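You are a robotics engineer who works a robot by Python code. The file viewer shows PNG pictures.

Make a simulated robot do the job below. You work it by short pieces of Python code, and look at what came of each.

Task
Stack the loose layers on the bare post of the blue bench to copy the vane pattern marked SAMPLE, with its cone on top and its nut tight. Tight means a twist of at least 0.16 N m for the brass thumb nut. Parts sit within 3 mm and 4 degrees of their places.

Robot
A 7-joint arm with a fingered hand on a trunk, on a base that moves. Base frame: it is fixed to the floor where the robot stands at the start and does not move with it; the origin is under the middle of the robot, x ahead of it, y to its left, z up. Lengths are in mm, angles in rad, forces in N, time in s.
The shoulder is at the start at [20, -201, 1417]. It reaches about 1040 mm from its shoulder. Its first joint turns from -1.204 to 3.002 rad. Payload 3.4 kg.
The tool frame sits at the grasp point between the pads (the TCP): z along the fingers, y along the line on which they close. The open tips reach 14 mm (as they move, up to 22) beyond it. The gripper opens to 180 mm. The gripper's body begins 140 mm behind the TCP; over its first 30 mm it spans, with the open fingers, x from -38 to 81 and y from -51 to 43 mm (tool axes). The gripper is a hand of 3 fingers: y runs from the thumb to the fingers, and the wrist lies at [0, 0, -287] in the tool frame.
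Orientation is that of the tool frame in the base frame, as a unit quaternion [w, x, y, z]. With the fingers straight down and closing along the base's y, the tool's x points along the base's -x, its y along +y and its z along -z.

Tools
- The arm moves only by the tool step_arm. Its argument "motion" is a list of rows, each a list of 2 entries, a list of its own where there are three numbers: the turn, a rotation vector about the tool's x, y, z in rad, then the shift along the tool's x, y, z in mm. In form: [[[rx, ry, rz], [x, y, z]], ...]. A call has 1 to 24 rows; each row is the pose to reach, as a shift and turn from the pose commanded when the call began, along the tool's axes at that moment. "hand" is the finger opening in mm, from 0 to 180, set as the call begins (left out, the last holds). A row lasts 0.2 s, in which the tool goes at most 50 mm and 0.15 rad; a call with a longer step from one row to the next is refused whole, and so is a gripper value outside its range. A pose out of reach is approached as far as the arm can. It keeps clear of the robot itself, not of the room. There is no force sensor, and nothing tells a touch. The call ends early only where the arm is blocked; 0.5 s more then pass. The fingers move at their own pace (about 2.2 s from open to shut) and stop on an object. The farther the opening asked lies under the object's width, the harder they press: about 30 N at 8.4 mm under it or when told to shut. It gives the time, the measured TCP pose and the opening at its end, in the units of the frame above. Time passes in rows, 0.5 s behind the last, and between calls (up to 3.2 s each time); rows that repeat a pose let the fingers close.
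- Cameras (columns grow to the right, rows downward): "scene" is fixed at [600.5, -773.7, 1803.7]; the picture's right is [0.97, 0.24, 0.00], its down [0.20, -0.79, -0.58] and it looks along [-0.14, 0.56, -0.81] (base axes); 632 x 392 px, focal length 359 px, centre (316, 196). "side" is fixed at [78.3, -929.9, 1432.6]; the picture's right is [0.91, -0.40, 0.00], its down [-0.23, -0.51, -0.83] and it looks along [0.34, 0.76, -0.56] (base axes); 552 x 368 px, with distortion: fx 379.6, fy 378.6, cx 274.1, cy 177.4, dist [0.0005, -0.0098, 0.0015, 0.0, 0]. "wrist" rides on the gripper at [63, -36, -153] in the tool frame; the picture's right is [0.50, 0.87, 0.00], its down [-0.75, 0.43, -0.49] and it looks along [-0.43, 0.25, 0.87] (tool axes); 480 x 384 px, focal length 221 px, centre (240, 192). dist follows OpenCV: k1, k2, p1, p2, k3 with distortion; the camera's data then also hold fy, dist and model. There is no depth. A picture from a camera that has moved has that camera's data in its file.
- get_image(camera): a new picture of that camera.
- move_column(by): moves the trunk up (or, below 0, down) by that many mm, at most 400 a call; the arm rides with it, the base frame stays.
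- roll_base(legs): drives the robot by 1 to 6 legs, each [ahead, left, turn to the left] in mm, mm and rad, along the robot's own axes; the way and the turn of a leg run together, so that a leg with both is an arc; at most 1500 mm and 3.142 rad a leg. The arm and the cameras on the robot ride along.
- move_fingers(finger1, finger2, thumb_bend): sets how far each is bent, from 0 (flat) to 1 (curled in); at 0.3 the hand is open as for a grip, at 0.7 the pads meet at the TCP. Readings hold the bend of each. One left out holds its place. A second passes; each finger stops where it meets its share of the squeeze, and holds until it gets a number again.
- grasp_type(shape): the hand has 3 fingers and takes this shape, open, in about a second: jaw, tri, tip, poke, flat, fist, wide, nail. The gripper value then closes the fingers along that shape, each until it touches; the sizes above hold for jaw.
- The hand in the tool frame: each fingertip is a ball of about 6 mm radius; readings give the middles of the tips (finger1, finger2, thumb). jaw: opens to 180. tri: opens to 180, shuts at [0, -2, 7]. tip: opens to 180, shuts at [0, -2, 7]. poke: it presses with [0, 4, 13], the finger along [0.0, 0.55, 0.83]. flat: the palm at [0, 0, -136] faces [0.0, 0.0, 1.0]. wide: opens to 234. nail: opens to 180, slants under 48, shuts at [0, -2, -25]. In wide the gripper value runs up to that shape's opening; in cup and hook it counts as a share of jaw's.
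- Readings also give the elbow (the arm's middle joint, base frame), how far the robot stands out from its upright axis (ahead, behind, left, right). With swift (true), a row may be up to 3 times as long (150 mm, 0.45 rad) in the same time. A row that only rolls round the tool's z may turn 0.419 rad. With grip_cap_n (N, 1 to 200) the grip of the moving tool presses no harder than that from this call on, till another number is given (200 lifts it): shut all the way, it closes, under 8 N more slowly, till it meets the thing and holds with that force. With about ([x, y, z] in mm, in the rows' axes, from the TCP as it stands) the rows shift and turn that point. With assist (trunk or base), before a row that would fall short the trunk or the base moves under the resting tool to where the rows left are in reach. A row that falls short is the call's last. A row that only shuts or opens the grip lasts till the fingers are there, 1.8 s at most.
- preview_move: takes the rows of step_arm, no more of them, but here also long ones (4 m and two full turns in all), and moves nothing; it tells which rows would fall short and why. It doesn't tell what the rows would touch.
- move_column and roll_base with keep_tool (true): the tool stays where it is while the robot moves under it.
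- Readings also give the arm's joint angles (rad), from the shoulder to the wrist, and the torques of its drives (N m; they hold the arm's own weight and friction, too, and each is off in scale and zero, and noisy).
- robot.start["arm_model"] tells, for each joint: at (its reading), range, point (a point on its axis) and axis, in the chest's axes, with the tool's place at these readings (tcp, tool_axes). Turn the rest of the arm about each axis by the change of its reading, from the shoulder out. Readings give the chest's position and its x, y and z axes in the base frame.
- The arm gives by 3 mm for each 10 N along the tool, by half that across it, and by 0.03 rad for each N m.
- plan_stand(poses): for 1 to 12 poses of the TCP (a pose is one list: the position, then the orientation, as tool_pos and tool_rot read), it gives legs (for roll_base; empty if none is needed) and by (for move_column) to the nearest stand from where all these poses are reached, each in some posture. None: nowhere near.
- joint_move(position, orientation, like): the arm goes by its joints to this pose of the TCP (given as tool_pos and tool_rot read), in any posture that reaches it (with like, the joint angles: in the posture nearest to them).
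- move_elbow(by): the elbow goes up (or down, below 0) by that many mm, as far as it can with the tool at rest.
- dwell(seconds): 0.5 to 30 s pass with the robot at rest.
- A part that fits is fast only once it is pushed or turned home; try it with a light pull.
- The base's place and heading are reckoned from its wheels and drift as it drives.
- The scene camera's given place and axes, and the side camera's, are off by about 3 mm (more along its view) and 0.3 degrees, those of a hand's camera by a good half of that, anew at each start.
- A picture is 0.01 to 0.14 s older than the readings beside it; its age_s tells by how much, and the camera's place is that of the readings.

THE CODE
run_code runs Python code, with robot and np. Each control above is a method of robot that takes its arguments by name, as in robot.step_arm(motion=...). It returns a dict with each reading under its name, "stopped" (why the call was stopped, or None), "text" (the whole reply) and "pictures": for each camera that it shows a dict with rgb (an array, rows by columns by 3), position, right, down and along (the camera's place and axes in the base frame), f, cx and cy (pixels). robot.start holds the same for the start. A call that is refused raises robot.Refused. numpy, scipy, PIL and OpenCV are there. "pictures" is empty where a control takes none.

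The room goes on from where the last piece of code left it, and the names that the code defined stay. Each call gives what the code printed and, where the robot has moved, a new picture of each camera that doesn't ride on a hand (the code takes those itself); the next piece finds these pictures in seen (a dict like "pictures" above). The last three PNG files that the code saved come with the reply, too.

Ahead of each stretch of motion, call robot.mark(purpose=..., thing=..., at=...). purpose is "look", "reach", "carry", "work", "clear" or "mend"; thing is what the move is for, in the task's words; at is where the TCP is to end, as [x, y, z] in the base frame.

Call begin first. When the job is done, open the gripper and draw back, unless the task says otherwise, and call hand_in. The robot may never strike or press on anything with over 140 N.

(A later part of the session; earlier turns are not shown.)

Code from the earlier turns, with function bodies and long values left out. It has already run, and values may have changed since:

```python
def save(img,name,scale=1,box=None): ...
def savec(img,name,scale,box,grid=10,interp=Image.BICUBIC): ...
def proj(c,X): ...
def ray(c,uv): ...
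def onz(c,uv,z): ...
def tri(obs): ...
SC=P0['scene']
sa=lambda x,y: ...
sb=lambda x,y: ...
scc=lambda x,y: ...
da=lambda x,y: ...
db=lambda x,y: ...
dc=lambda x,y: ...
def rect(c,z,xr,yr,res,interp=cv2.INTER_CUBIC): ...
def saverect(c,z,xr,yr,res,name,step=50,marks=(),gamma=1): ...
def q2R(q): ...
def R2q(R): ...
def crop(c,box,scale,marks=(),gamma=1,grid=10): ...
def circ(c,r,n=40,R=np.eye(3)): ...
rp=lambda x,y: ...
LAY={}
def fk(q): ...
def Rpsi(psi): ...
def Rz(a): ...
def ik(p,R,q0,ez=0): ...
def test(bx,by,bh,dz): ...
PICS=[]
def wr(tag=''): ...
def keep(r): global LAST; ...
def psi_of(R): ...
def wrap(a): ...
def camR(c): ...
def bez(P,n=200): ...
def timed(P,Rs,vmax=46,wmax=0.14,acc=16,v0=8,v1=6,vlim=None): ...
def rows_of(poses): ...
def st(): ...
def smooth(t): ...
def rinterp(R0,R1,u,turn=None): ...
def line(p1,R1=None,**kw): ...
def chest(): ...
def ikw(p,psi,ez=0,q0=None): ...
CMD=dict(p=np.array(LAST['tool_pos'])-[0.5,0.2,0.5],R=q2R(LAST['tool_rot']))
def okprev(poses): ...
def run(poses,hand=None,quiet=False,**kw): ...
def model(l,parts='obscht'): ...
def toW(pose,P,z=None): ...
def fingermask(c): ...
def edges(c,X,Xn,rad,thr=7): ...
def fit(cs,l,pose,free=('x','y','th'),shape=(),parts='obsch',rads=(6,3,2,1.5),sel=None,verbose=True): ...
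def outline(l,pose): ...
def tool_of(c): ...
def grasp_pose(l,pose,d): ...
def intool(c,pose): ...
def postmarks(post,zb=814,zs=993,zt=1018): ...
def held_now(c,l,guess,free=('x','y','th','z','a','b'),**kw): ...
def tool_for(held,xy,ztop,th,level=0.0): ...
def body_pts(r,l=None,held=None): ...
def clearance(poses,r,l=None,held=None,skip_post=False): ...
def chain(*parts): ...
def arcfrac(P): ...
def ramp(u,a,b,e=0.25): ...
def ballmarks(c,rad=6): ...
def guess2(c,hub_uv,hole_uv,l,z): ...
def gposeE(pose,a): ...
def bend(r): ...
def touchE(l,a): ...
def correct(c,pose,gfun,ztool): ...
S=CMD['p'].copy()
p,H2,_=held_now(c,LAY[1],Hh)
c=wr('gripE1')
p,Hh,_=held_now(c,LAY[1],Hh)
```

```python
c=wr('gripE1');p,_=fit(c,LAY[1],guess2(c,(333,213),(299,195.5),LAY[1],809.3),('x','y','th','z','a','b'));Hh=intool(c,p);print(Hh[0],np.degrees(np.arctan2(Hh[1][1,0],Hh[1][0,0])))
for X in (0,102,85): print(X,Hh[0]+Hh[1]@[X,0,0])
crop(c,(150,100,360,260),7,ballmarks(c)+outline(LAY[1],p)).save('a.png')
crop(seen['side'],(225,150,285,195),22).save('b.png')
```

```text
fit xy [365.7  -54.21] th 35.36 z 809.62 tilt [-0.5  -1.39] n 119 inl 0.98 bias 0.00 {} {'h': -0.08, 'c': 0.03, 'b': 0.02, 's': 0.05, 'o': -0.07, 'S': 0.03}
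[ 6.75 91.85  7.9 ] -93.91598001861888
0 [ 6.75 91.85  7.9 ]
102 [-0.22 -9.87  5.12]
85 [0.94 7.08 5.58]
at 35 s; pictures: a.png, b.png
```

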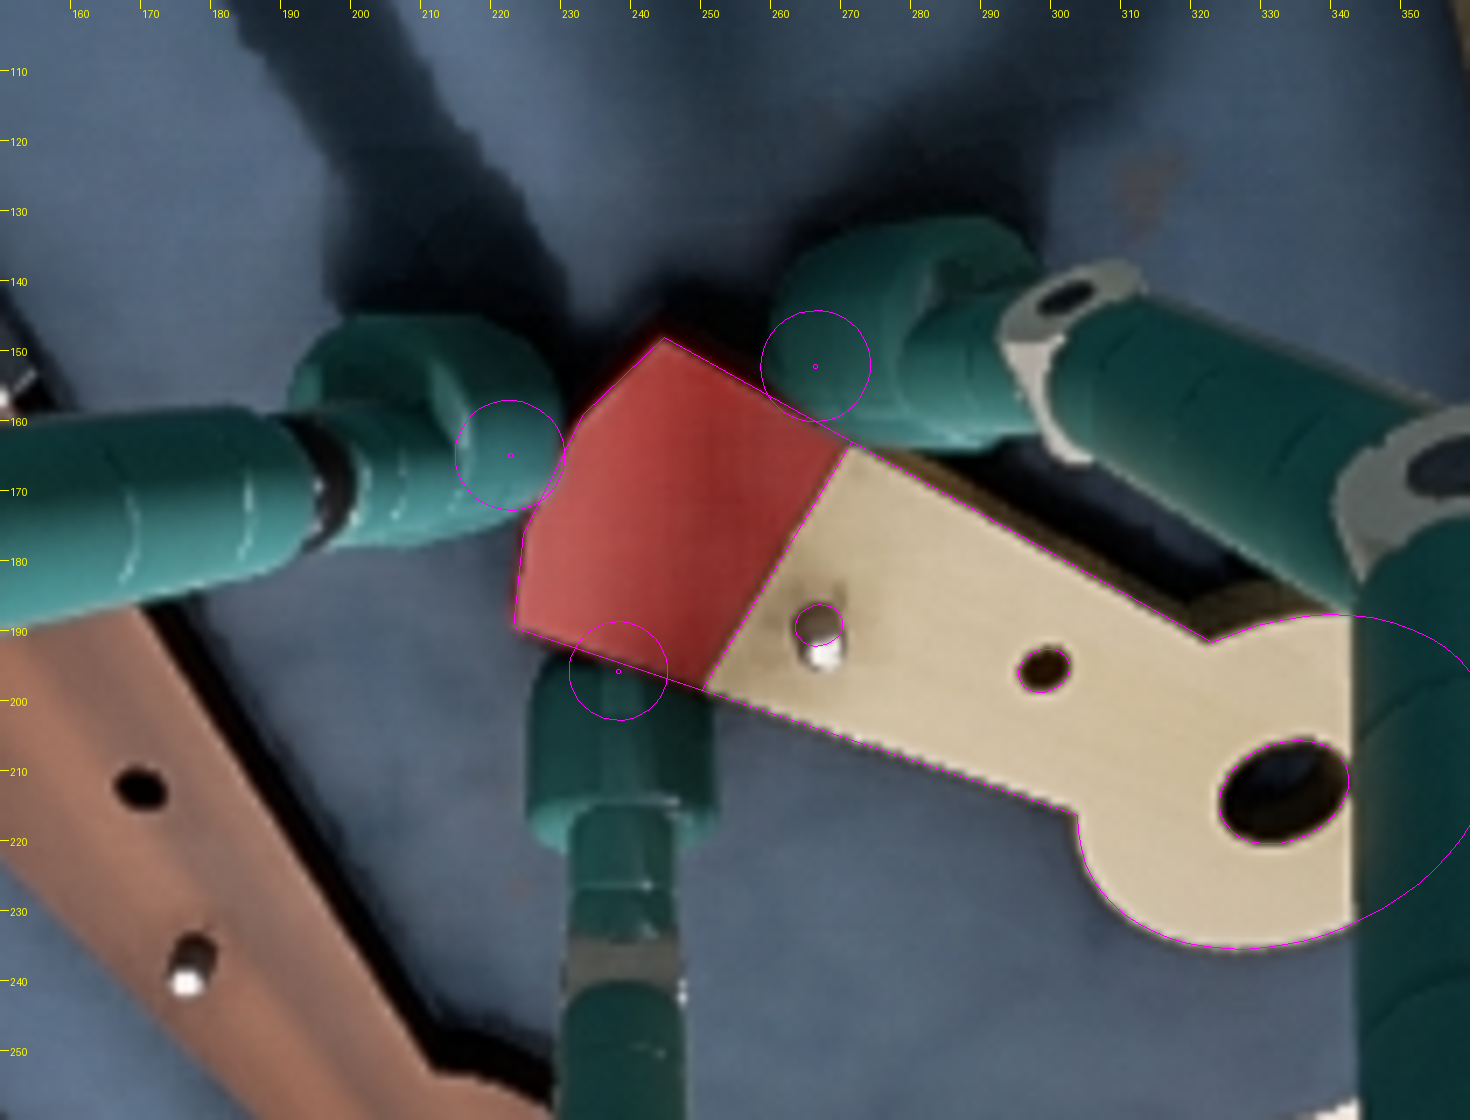

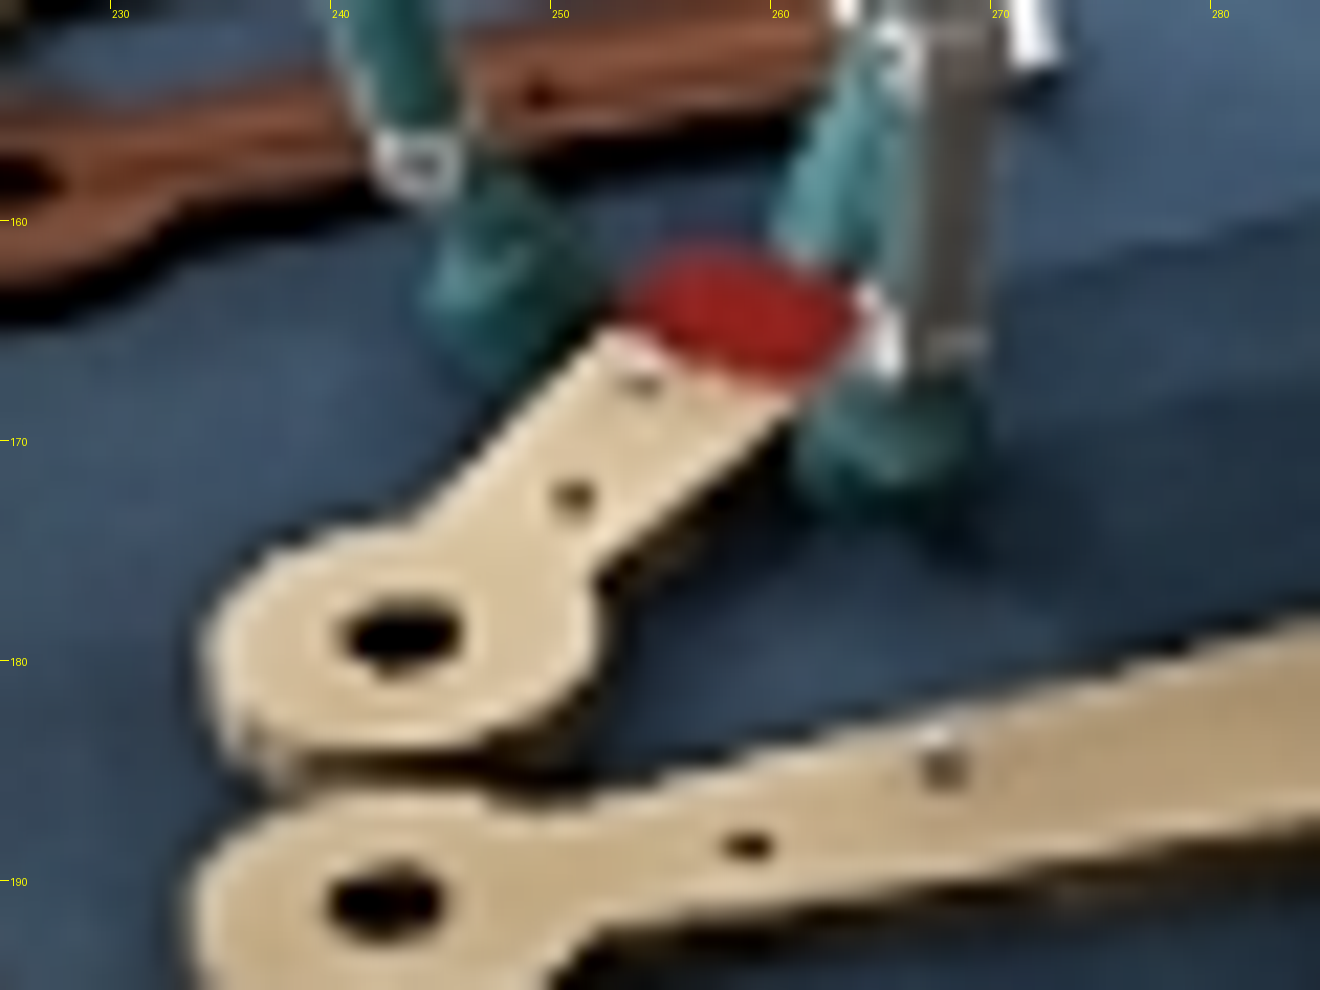

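```python
r=keep(robot.move_fingers(thumb_bend=bend(37)));st()
c=wr();p,Hh,_=held_now(c,LAY[1],Hh);print(Hh[0],np.degrees(np.arctan2(Hh[1][1,0],Hh[1][0,0])))
run([(CMD['p'],CMD['R'])],hand=62,grip_cap_n=20)
c=wr();p,Hh,_=held_now(c,LAY[1],Hh,free=('x','y','th','z','a','b'));print(Hh[0],np.degrees(np.arctan2(Hh[1][1,0],Hh[1][0,0])),LAST['shape'],LAST['bend'])
crop(c,(150,100,360,260),7,ballmarks(c)+outline(LAY[1],p)).save('a.png')
```

```text
t 36.1 pos [440.1   0.3 815.6] err [ 0.52  0.29 -0.1 ] psi -58.57 roterr(deg) [-0.31 -0.09 -0.16] w 33.9
   tips [[23.0, 9.0, 9.2], [-18.8, 9.9, 8.6], [-0.9, -33.0, 5.8]] q [0.597, 1.196, -1.377, 2.412, 0.792, -1.372, -2.094] tq [8.01, 9.6, 5.66, 3.45, -0.86, 0.34, 0.05]
fit xy [364.   -52.96] th 34.98 z 808.87 tilt [-0.27 -1.46] n 118 inl 0.98 bias -0.02 {} {'h': -0.04, 'c': -0.0, 'b': -0.01, 's': 0.03, 'o': -0.09, 'S': 0.06}
[ 6.29 91.58  7.92] -93.60409586642358
t 38.4 pos [440.9  -0.2 816.1] err [ 1.32 -0.21  0.4 ] psi -58.67 roterr(deg) [-0.26  0.01 -0.26] w 61.6
   tips [[33.5, 18.5, 7.3], [-33.1, 18.7, 7.1], [0.7, -37.2, 6.7]] q [0.595, 1.194, -1.379, 2.41, 0.787, -1.368, -2.093] tq [9.17, 10.28, 6.46, 4.56, -0.92, 0.0, -0.05]
fit xy [365.83 -52.98] th 35.06 z 807.61 tilt [0.16 0.28] n 149 inl 0.99 bias -0.03 {} {'h': 0.01, 'c': -0.0, 'b': -0.01, 's': 0.02, 'o': -0.07, 'S': 0.06}
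[ 6.24 91.47  6.69] -93.66226466238429 jaw [0.56, 0.56, 0.56]
at 38 s; pictures: scene, side, a.png
```

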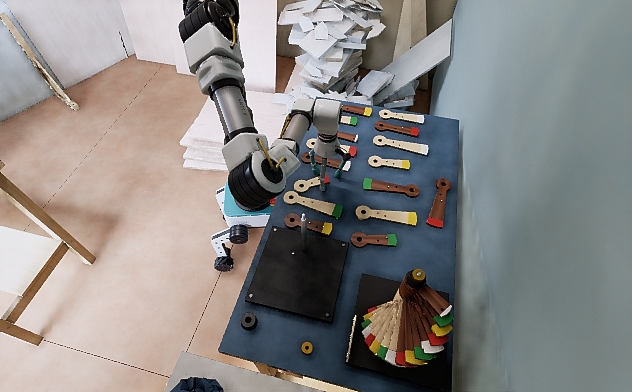

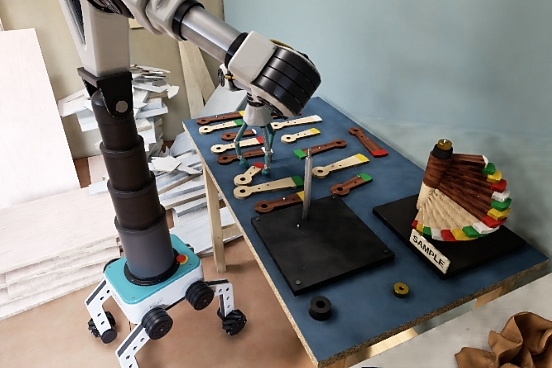

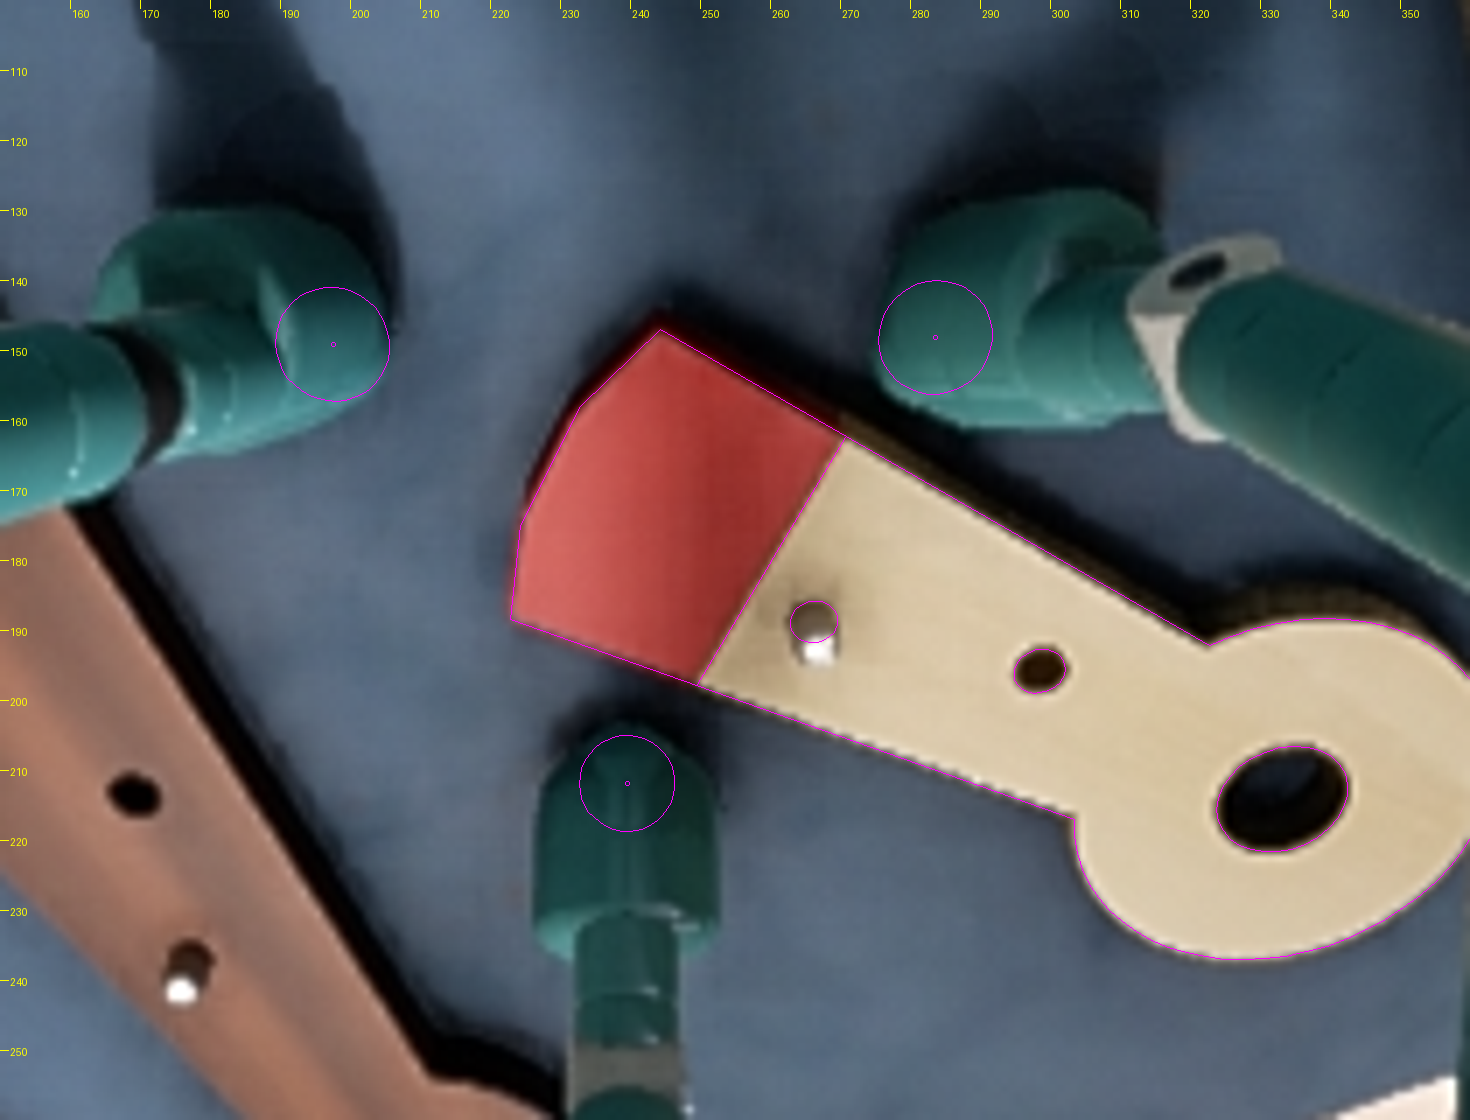

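```python
def concE(l):
    r=26.
    for _ in range(6): a=l['L']+5-r;r=(l['w0']+l['k']*(a-r/2)+5)/0.866
    return a,r
a1,r1=concE(LAY[1]);print(a1,r1)
p[4:]=0
q,Q=correct(c,p,lambda p:gposeE(p,a1),6.2);print(q-CMD['p'])
run(line(q,Q,vmax=10,acc=4,v0=6,v1=3),quiet=True)
run([(CMD['p'],CMD['R'])],hand=2*(r1-6)-9,grip_cap_n=20)
c=wr();p,_=fit(c,LAY[1],p,('x','y','th','z','a','b'),rads=(10,6,3,2,1.5));Hh=intool(c,p);print(Hh[0],np.degrees(np.arctan2(Hh[1][1,0],Hh[1][0,0])),LAST['shape'],LAST['bend'])
crop(c,(150,100,360,260),7,ballmarks(c)+outline(LAY[1],p)).save('a.png')
```

```text
81.12804095682185 25.81649322838623
[-8.41 -6.39 -0.43]
t 40.8 pos [433.2  -4.2 814.6] err [ 2.03  2.18 -0.67] psi -55.03 roterr(deg) [-0.2   0.11 -0.28] w 33.8
   tips [[18.5, 9.3, 6.7], [-19.8, 9.4, 5.6], [0.0, -16.8, 5.2]] q [0.585, 1.215, -1.393, 2.429, 0.77, -1.354, -2.147] tq [8.64, 11.36, 6.37, 5.04, -0.92, 0.0, 0.02]
fit xy [382.81 -48.45] th 32.21 z 833.98 tilt [11.25 -7.05] n 34 inl 0.82 bias -1.35 {} {'c': 0.01, 'b': 0.06, 's': -0.0, 'o': -0.13, 'S': -0.03}
[  8.99  64.89 -18.17] -86.60804205283836 jaw [0.64, 0.64, 0.64]
at 41 s; pictures: scene, side, a.png
```

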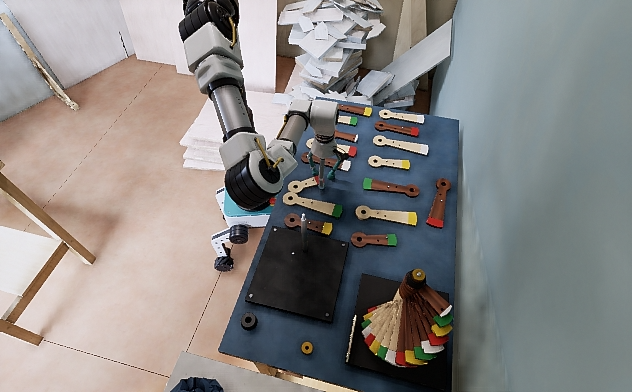

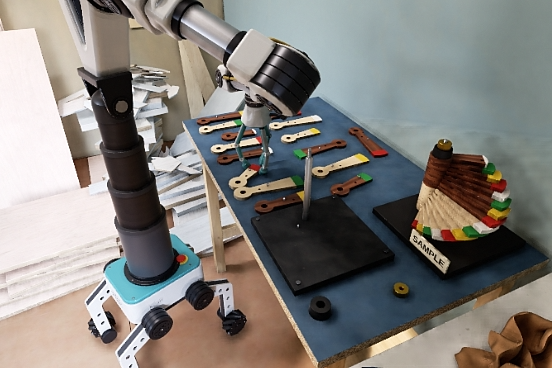

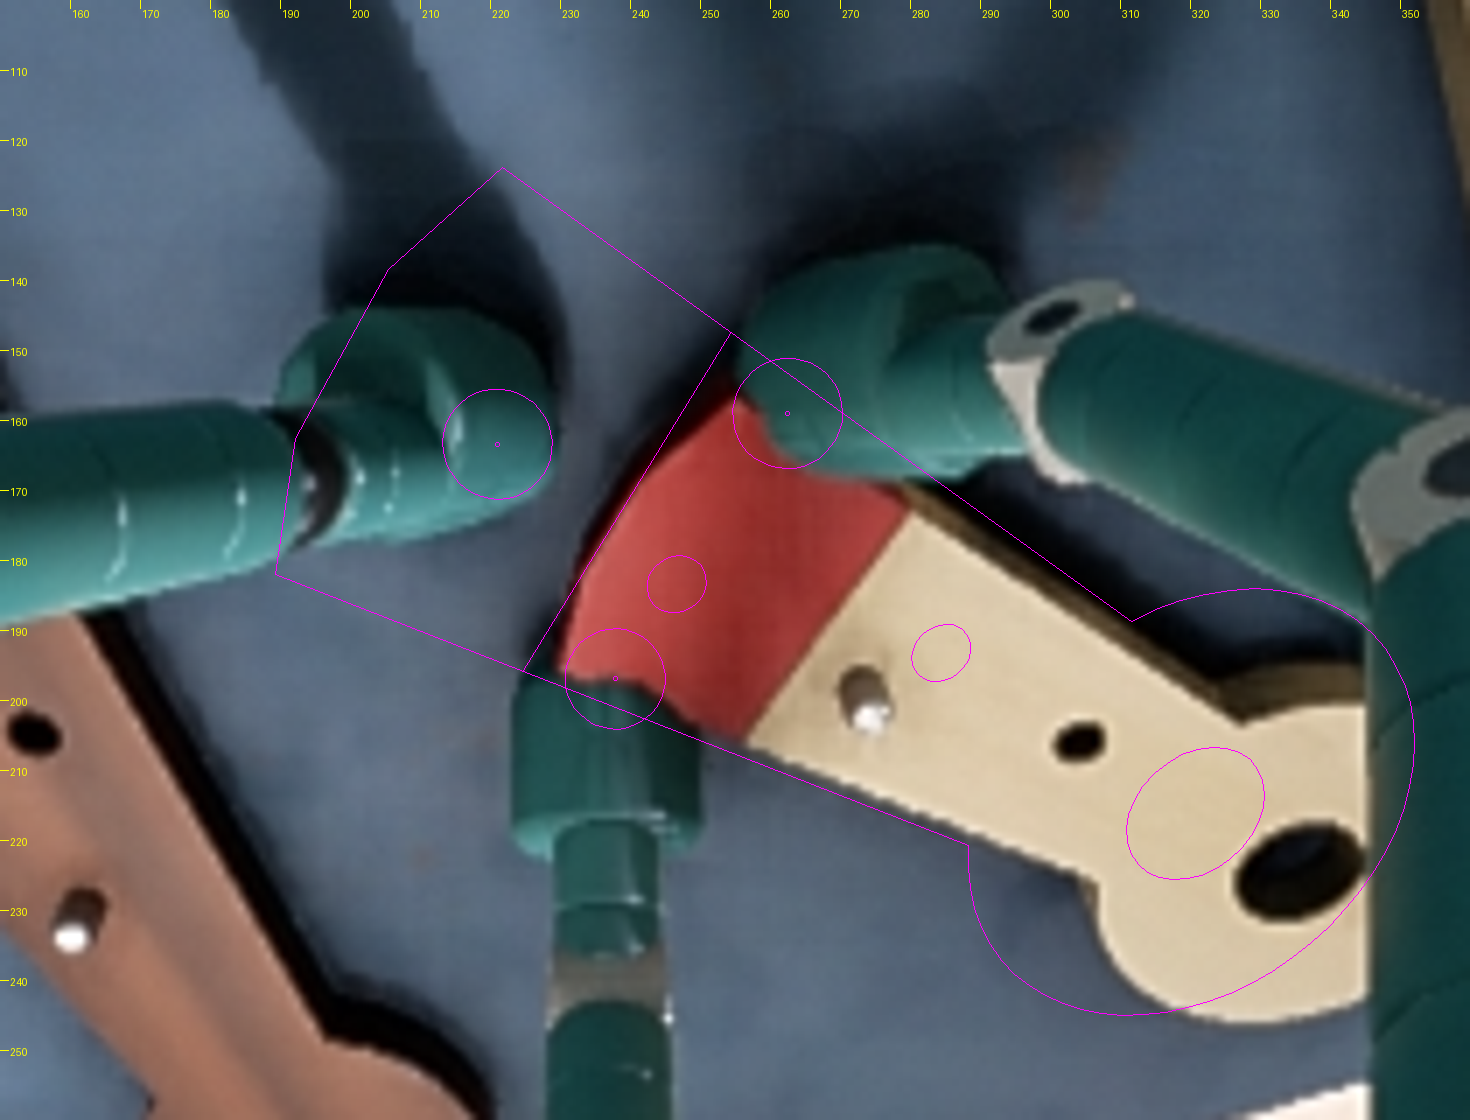

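```python
c=wr();p,_=fit(c,LAY[1],guess2(c,(335.5,224.3),(304,205.8),LAY[1],809.3),('x','y','th','z','a','b'));Hh=intool(c,p);print(Hh[0],np.degrees(np.arctan2(Hh[1][1,0],Hh[1][0,0])))
for f in LAST['fingertips']: print('tip in layer',Hh[1].T@(np.array(f)-Hh[0]))
crop(c,(200,130,300,230),14,ballmarks(c)+outline(LAY[1],p)).save('a.png')
crop(seen['side'],(225,150,285,200),22).save('b.png')
p7,_=fit(seen['scene'],LAY[7],[348.6,-109,np.radians(-5.4),810,0,0],parts='obsc',rads=(3,2,1.5));p7,_=fit(SC,LAY[7],[348.6,-109,np.radians(-5.4),810,0,0],parts='obsc',rads=(3,2,1.5))
for cc in PICS[7:]:
    print(cc['tag'],cc['st']['t'],cc['st']['width'],cc['st']['fingertips'])
```

```text
fit xy [344.49 -62.22] th 33.92 z 808.72 tilt [-0.14 -1.15] n 117 inl 0.97 bias 0.07 {} {'h': -0.08, 'c': -0.01, 'b': 0.0, 's': 0.01, 'o': -0.04, 'S': 0.07}
[ -2.3 103.5   7. ] -88.95520777099432
tip in layer [ 94.55 -19.08  -1.91]
tip in layer [93.78 19.21 -0.69]
tip in layer [120.34  -0.11  -0.95]
fit xy [ 347.68 -113.84] th -3.85 z 810.00 tilt [0. 0.] n 200 inl 0.97 bias 0.02 {} {'c': 0.12, 'b': -0.04, 's': 0.02, 'o': 0.03, 'S': 0.01}
fit xy [ 348.69 -109.  ] th -5.53 z 810.00 tilt [0. 0.] n 201 inl 1.00 bias 0.06 {} {'c': 0.07, 'b': -0.14, 's': 0.07, 'o': -0.02, 'S': 0.04}
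low1 13.2 71.4 [[36.7, 21.7, 7.0], [-37.0, 20.3, 6.7], [-0.6, -41.9, 6.9]]
grip1 14.3 38.7 [[4.0, 13.1, 1.6], [-5.1, 14.0, 1.3], [0.0, -26.4, 6.5]]
reopen 16.0 62.8 [[32.4, 19.6, 6.5], [-31.0, 18.7, 7.4], [0.3, -40.1, 7.4]]
grip1b 17.5 35.7 [[28.0, 15.5, 5.6], [-28.6, 16.4, 5.6], [-0.4, -26.9, 6.8]]
lift1 18.6 32.3 [[20.7, 14.2, 6.5], [-23.0, 13.8, 5.9], [0.4, -28.3, 8.1]]
reopen2 20.7 53.8 [[31.8, 17.0, 7.3], [-29.1, 18.5, 7.8], [-0.4, -30.4, 6.4]]
grip1c 23.2 29.8 [[30.0, 13.7, 6.4], [-38.1, 10.6, 5.4], [-0.3, -20.1, 9.5]]
reopen3 24.1 54.4 [[34.2, 16.7, 6.8], [-42.5, 14.5, 5.6], [-0.2, -28.4, 8.5]]
reopen3b 24.1 54.4 [[34.2, 16.7, 6.8], [-42.5, 14.5, 5.6], [-0.2, -28.4, 8.5]]
preE1 26.6 78.8 [[38.8, 22.7, 8.0], [-39.9, 22.8, 7.9], [0.5, -46.7, 8.1]]
lowE1 27.8 78.8 [[39.9, 23.7, 8.4], [-39.9, 22.8, 7.9], [0.5, -46.7, 8.1]]
gripE1 28.6 46.1 [[28.9, 16.1, 7.8], [-22.9, 12.0, 8.0], [0.3, -38.0, 7.5]]
gripE1 28.6 46.1 [[28.9, 16.1, 7.8], [-22.9, 12.0, 8.0], [0.3, -38.0, 7.5]]
gripE1 30.4 38.7 [[22.6, 10.7, 8.3], [-19.4, 11.8, 7.2], [-0.3, -38.0, 6.2]]
gripE1 31.8 39.7 [[22.1, 9.9, 7.8], [-20.0, 12.1, 8.7], [-0.4, -38.3, 7.3]]
liftE1 33.1 36.7 [[25.1, 10.3, 8.0], [-17.2, 14.3, 8.3], [-0.4, -35.8, 8.2]]
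down 34.3 36.8 [[25.1, 10.3, 8.0], [-17.2, 14.3, 8.3], [-0.4, -35.8, 8.2]]
gripE1 35.3 20.0 [[24.0, 9.6, 9.0], [-20.3, 10.1, 8.8], [-0.2, -15.1, 4.5]]
gripE1 35.3 20.0 [[24.0, 9.6, 9.0], [-20.3, 10.1, 8.8], [-0.2, -15.1, 4.5]]
 36.1 33.9 [[23.0, 9.0, 9.2], [-18.8, 9.9, 8.6], [-0.9, -33.0, 5.8]]
 38.4 61.6 [[33.5, 18.5, 7.3], [-33.1, 18.7, 7.1], [0.7, -37.2, 6.7]]
 40.8 33.8 [[18.5, 9.3, 6.7], [-19.8, 9.4, 5.6], [0.0, -16.8, 5.2]]
 40.8 33.8 [[18.5, 9.3, 6.7], [-19.8, 9.4, 5.6], [0.0, -16.8, 5.2]]
at 41 s; pictures: a.png, b.png
```

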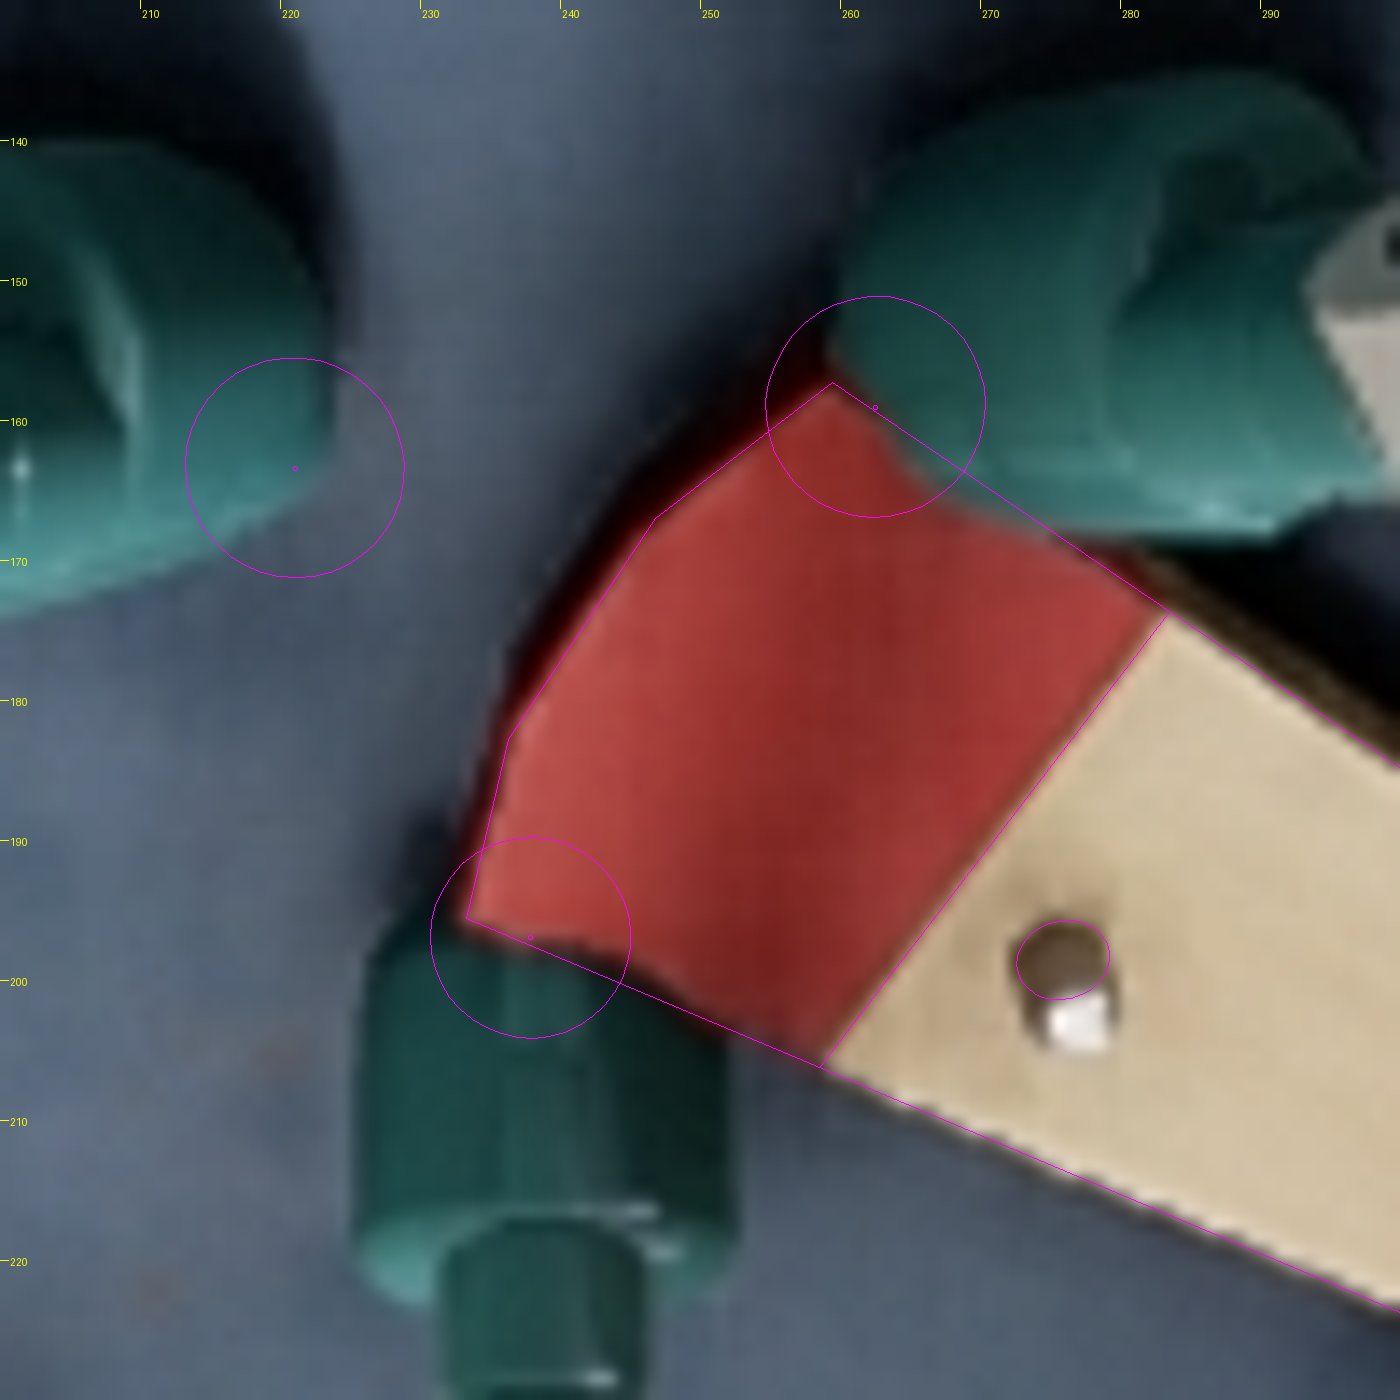

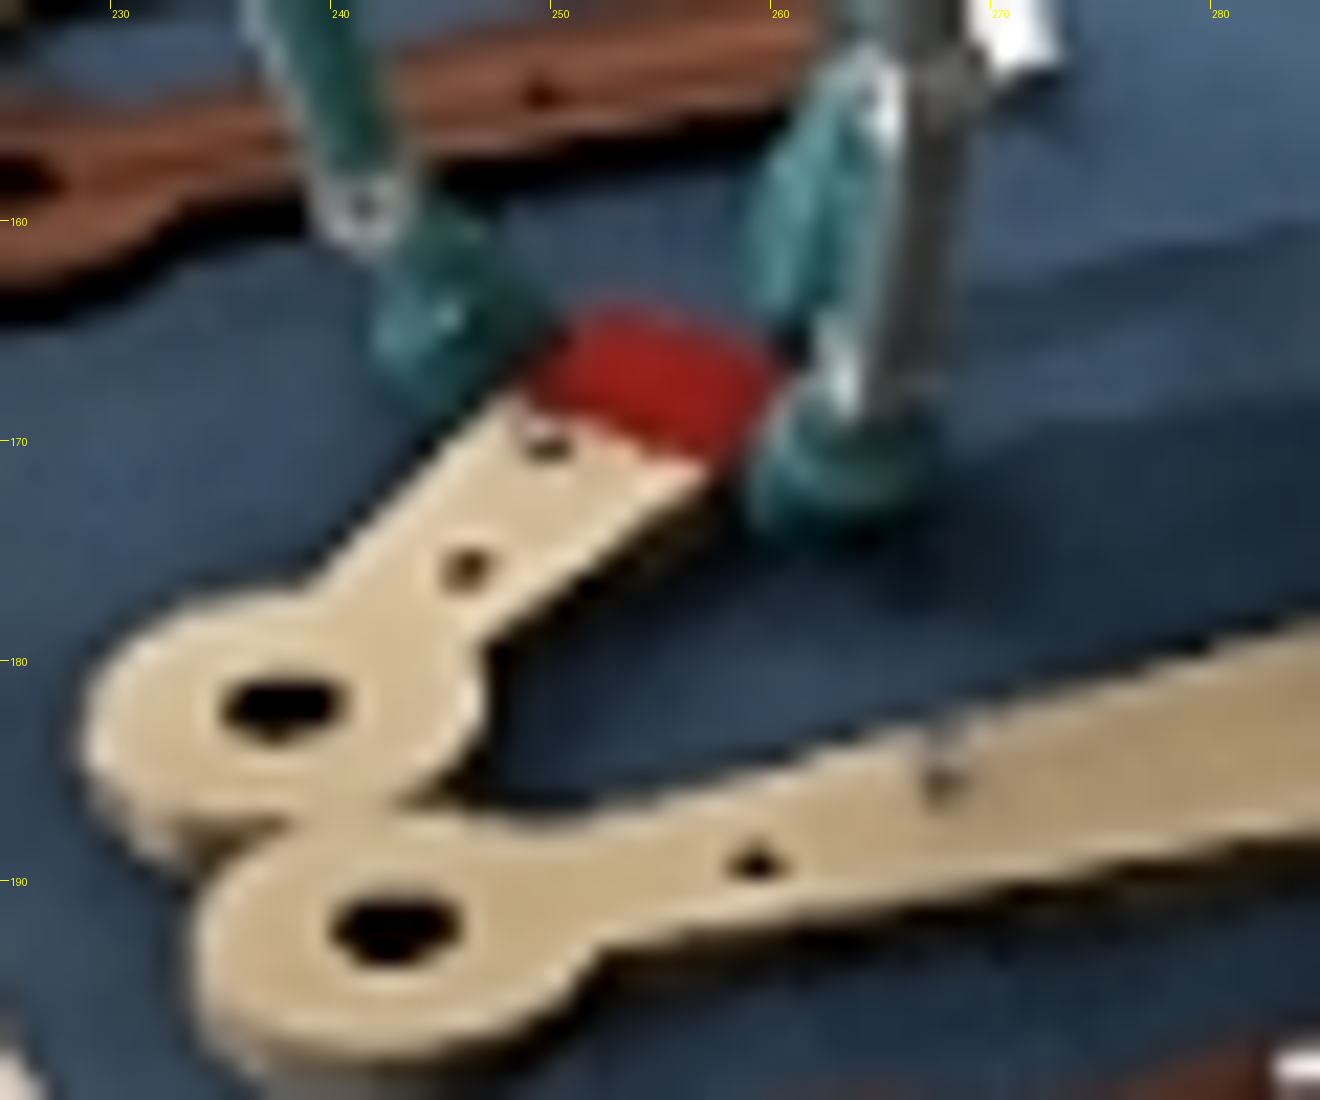

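```python
def ikz(p,psi,dz,q0):
    C,CA=chest();return ik(CA.T@(np.array(p)-C-[0,0,dz]),CA.T@Rpsi(psi),np.array(q0),-100)
for dz in (0,30,50,80):
    out=[]
    for name,pp,ps in (('1',[392,-30,815],3.8),('1up',[400,-30,850],3.8),('2',[680,130,815],3.3),('4',[690,386,815],3.25),('8',[690,226,815],3.15),('9',[838,-12,815],1.5),('13',[675,311,815],3.15),('7',[435,-119,815],3.15),('7up',[440,-119,860],3.15),('nut',[524,-563,815],2.5),('hov',[400,-334,1045],0.75)):
        q,e,_=ikz(pp,ps,dz,[0.9,0.9,-1.4,1.6,1.3,-1.3,0]);out.append('%s:%.2f/%.0f'%(name,q[3],e))
    print(dz,out)
```

```text
0 ['1:2.50/0', '1up:2.51/3', '2:1.63/0', '4:0.88/0', '8:1.43/0', '9:0.88/0', '13:1.28/0', '7:2.40/0', '7up:2.48/0', 'nut:1.22/0', 'hov:2.42/0']
30 ['1:2.43/0', '1up:2.50/0', '2:1.57/0', '4:0.77/0', '8:1.37/0', '9:0.77/0', '13:1.21/0', '7:2.33/0', '7up:2.42/0', 'nut:1.13/0', 'hov:2.42/0']
50 ['1:2.37/0', '1up:2.45/0', '2:1.53/0', '4:0.64/0', '8:1.32/0', '9:0.64/0', '13:1.16/0', '7:2.28/0', '7up:2.38/0', 'nut:1.10/0', 'hov:2.41/0']
80 ['1:2.29/0', '1up:2.38/0', '2:1.46/0', '4:0.36/3', '8:1.24/0', '9:0.36/3', '13:1.06/0', '7:2.21/0', '7up:2.31/0', 'nut:0.98/0', 'hov:2.39/0']
at 41 s; pictures: none, as the robot has not moved
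```

```python
run([(CMD['p'],CMD['R'])],hand=60,grip_cap_n=16,quiet=True)
c=wr();p[4:]=0;p1,_=fit(c,LAY[1],p,('x','y','th','z'))
r=keep(robot.move_column(by=35));CMD['p']=CMD['p']+[0,0,35];st()
def gposeS(l,pose,d,rf=21.,gap=3.):
    al=np.arctan(l['k']);psi=pose[2]+al+np.pi;R=Rpsi(psi);hub_t=np.array([d,rf/2-6-gap-l['w0'],0])
    return np.r_[pose[:2],0]-R@hub_t,R
def thumbS(l,d,rf=21.,gap=3.):
    w=2*(l['w0']+l['k']*d)
    return w-(rf/2-6-gap)+6+4, w+9.4-rf/2-2     # open, in grip
CMD['p']=np.array(LAST['tool_pos'])*0.5+0.5*CMD['p']
g,gR=gposeS(LAY[1],p1,62);g[2]=842;print(g,np.degrees(psi_of(gR)),thumbS(LAY[1],62))
run(line(g,gR,v0=20,v1=15,acc=25))
r=keep(robot.move_fingers(finger1=bend(21),finger2=bend(21),thumb_bend=bend(thumbS(LAY[1],62)[0])));st()
c=wr('preS1');p1,_=fit(c,LAY[1],p1,('x','y','th','z'));print(intool(c,p1)[0],tool_of(c)[0]-CMD['p'])
crop(c,(150,30,350,240),6,ballmarks(c)+outline(LAY[1],p1)).save('a.png')
```

```text
fit xy [343.17 -63.74] th 33.78 z 809.15 tilt [0. 0.] n 141 inl 1.00 bias -0.03 {} {'h': -0.09, 'c': -0.01, 'b': -0.04, 's': 0.1, 'o': -0.11, 'S': 0.08}
t 43.2 pos [431.1  -6.8 849.3] err [-0.07 -0.42 -0.97] psi -55.03 roterr(deg) [-0.2   0.11 -0.28] w 60.8
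   tips [[32.2, 17.5, 6.8], [-32.1, 17.7, 7.1], [0.4, -36.1, 7.3]] q [0.494, 1.208, -1.29, 2.429, 0.771, -1.382, -2.173] tq [8.43, 11.72, 6.72, 5.12, -0.84, -0.11, -0.04]
[385.36 -17.06 842.  ] -141.86709170290968 (np.float64(42.267140615537585), np.float64(30.667140615537583))
t 46.3 pos [385.2 -16.9 841.8] err [-0.16  0.16 -0.2 ] psi -142.3 roterr(deg) [-0.18  0.18 -0.43] w 60.8
   tips [[32.2, 17.5, 6.8], [-32.1, 17.7, 7.1], [0.4, -36.1, 7.3]] q [0.22, 1.211, -1.138, 2.501, 0.628, -1.41, -0.634] tq [5.51, 12.39, 5.39, 5.88, -0.93, -0.03, 0.0]
t 47.1 pos [384.9 -16.8 841.5] err [-0.46  0.26 -0.5 ] psi -142.3 roterr(deg) [-0.18  0.18 -0.43] w 44.2
   tips [[20.7, 10.7, 7.2], [-20.5, 11.0, 6.5], [-0.2, -43.4, 7.4]] q [0.22, 1.211, -1.138, 2.501, 0.628, -1.41, -0.634] tq [6.39, 12.8, 5.14, 5.73, -0.88, -0.02, -0.03]
fit xy [344.92 -62.52] th 33.68 z 808.96 tilt [0. 0.] n 154 inl 0.98 bias -0.08 {} {'h': -0.05, 'c': 0.02, 'b': 0.09, 's': -0.01, 'o': -0.01, 'S': -0.03}
[ 60.37 -11.92  32.64] [ 0.02  1.02 -0.58]
at 47 s; pictures: scene, side, a.png
```

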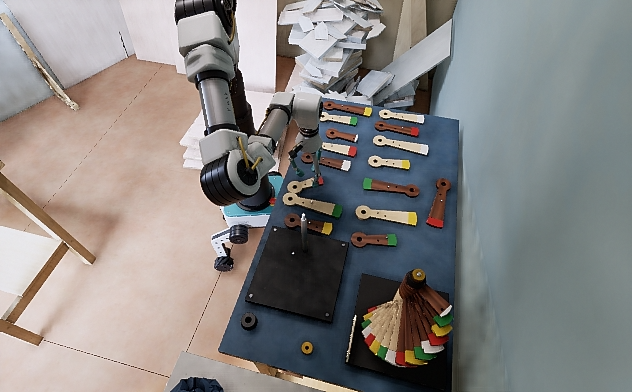

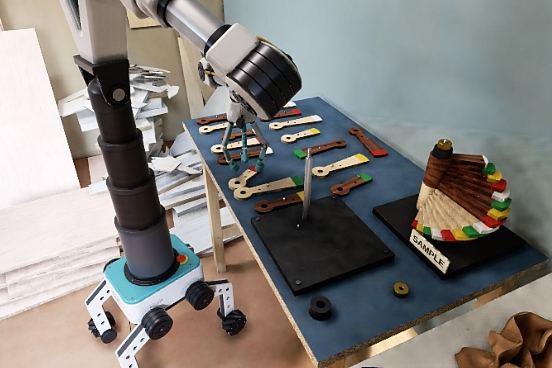

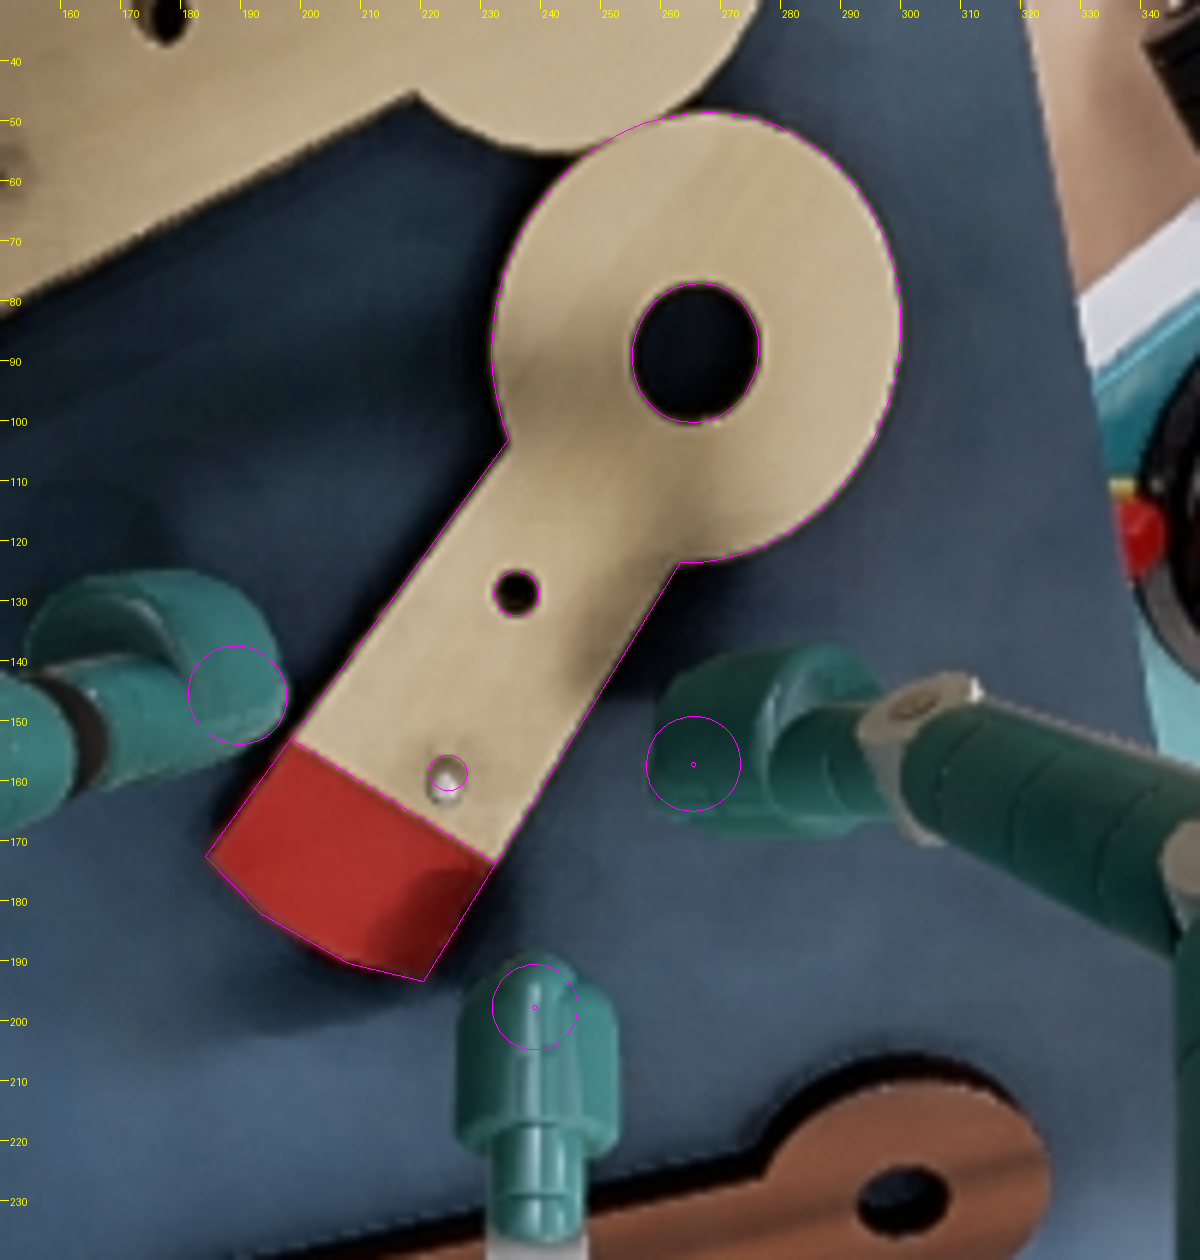

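```python
q,Q=correct(c,p1,lambda p:gposeS(LAY[1],p,61,22.5),6.3);print(q)
run(line(q,Q,vmax=12,acc=5,v0=8,v1=2))
c=wr('lowS1');p1,_=fit(c,LAY[1],p1,('x','y','th','z'));Hh=intool(c,p1);print(Hh[0])
assert np.linalg.norm(Hh[0]-[61,-10,6.3])<3
r=keep(robot.move_fingers(thumb_bend=bend(22)));st();print(LAST['bend'])
def hinfo(H):
    R=H[1];return 'hub %s yaw %.2f pitch(hub low+) %.2f roll %.2f'%(H[0],np.degrees(wrap(np.arctan2(R[1,0],R[0,0])-np.pi)),np.degrees(-R[2,0]),np.degrees(R[2,1]))
c=wr('gripS1');p,Hh,_=held_now(c,LAY[1],(Hh[0]+[0,4,0],Hh[1]),rads=(8,5,3,2,1.5));print(hinfo(Hh))
for f in LAST['fingertips']: print('tip in layer',Hh[1].T@(np.array(f)-Hh[0]))
crop(c,(150,30,350,240),6,ballmarks(c)+outline(LAY[1],p)).save('a.png')
```

```text
[386.83 -18.16 815.84]
t 48.4 pos [388.  -17.3 816.4] err [1.17 0.86 0.56] psi -141.72 roterr(deg) [ 0.15 -0.07 -0.06] w 44.2
   tips [[20.7, 10.7, 7.2], [-19.1, 11.7, 7.0], [-0.2, -43.4, 7.4]] q [0.197, 1.183, -1.159, 2.438, 0.579, -1.367, -0.654] tq [5.7, 12.35, 4.9, 5.65, -0.94, 0.05, -0.06]
fit xy [345.48 -63.87] th 33.72 z 809.21 tilt [0. 0.] n 148 inl 0.97 bias -0.15 {} {'h': -0.02, 'c': 0.02, 'b': 0.09, 's': -0.05, 'o': 0.01, 'S': -0.01}
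[61.66 -9.93  7.16]
t 49.8 pos [388.  -17.4 816.5] err [1.17 0.76 0.66] psi -141.72 roterr(deg) [ 0.04 -0.11 -0.06] w 30.2
   tips [[19.0, 12.1, 8.1], [-19.5, 13.0, 8.2], [-0.7, -28.9, 8.0]] q [0.197, 1.183, -1.161, 2.438, 0.579, -1.368, -0.654] tq [5.25, 12.15, 5.1, 5.48, -0.96, 0.15, 0.0]
[0.63, 0.62, 0.61]
fit xy [342.11 -58.87] th 34.42 z 809.21 tilt [ 0.49 -0.  ] n 129 inl 0.98 bias -0.15 {} {'h': -0.15, 'c': -0.01, 'b': 0.1, 's': -0.03, 'o': -0.03, 'S': 0.03}
hub [61.14 -3.84  7.33] yaw 3.91 pitch(hub low+) -0.10 roll -0.60
tip in layer [40.95 18.77 -0.9 ]
tip in layer [79.3  22.29 -0.97]
tip in layer [ 63.4  -20.79  -0.34]
at 50 s; pictures: scene, side, a.png
```

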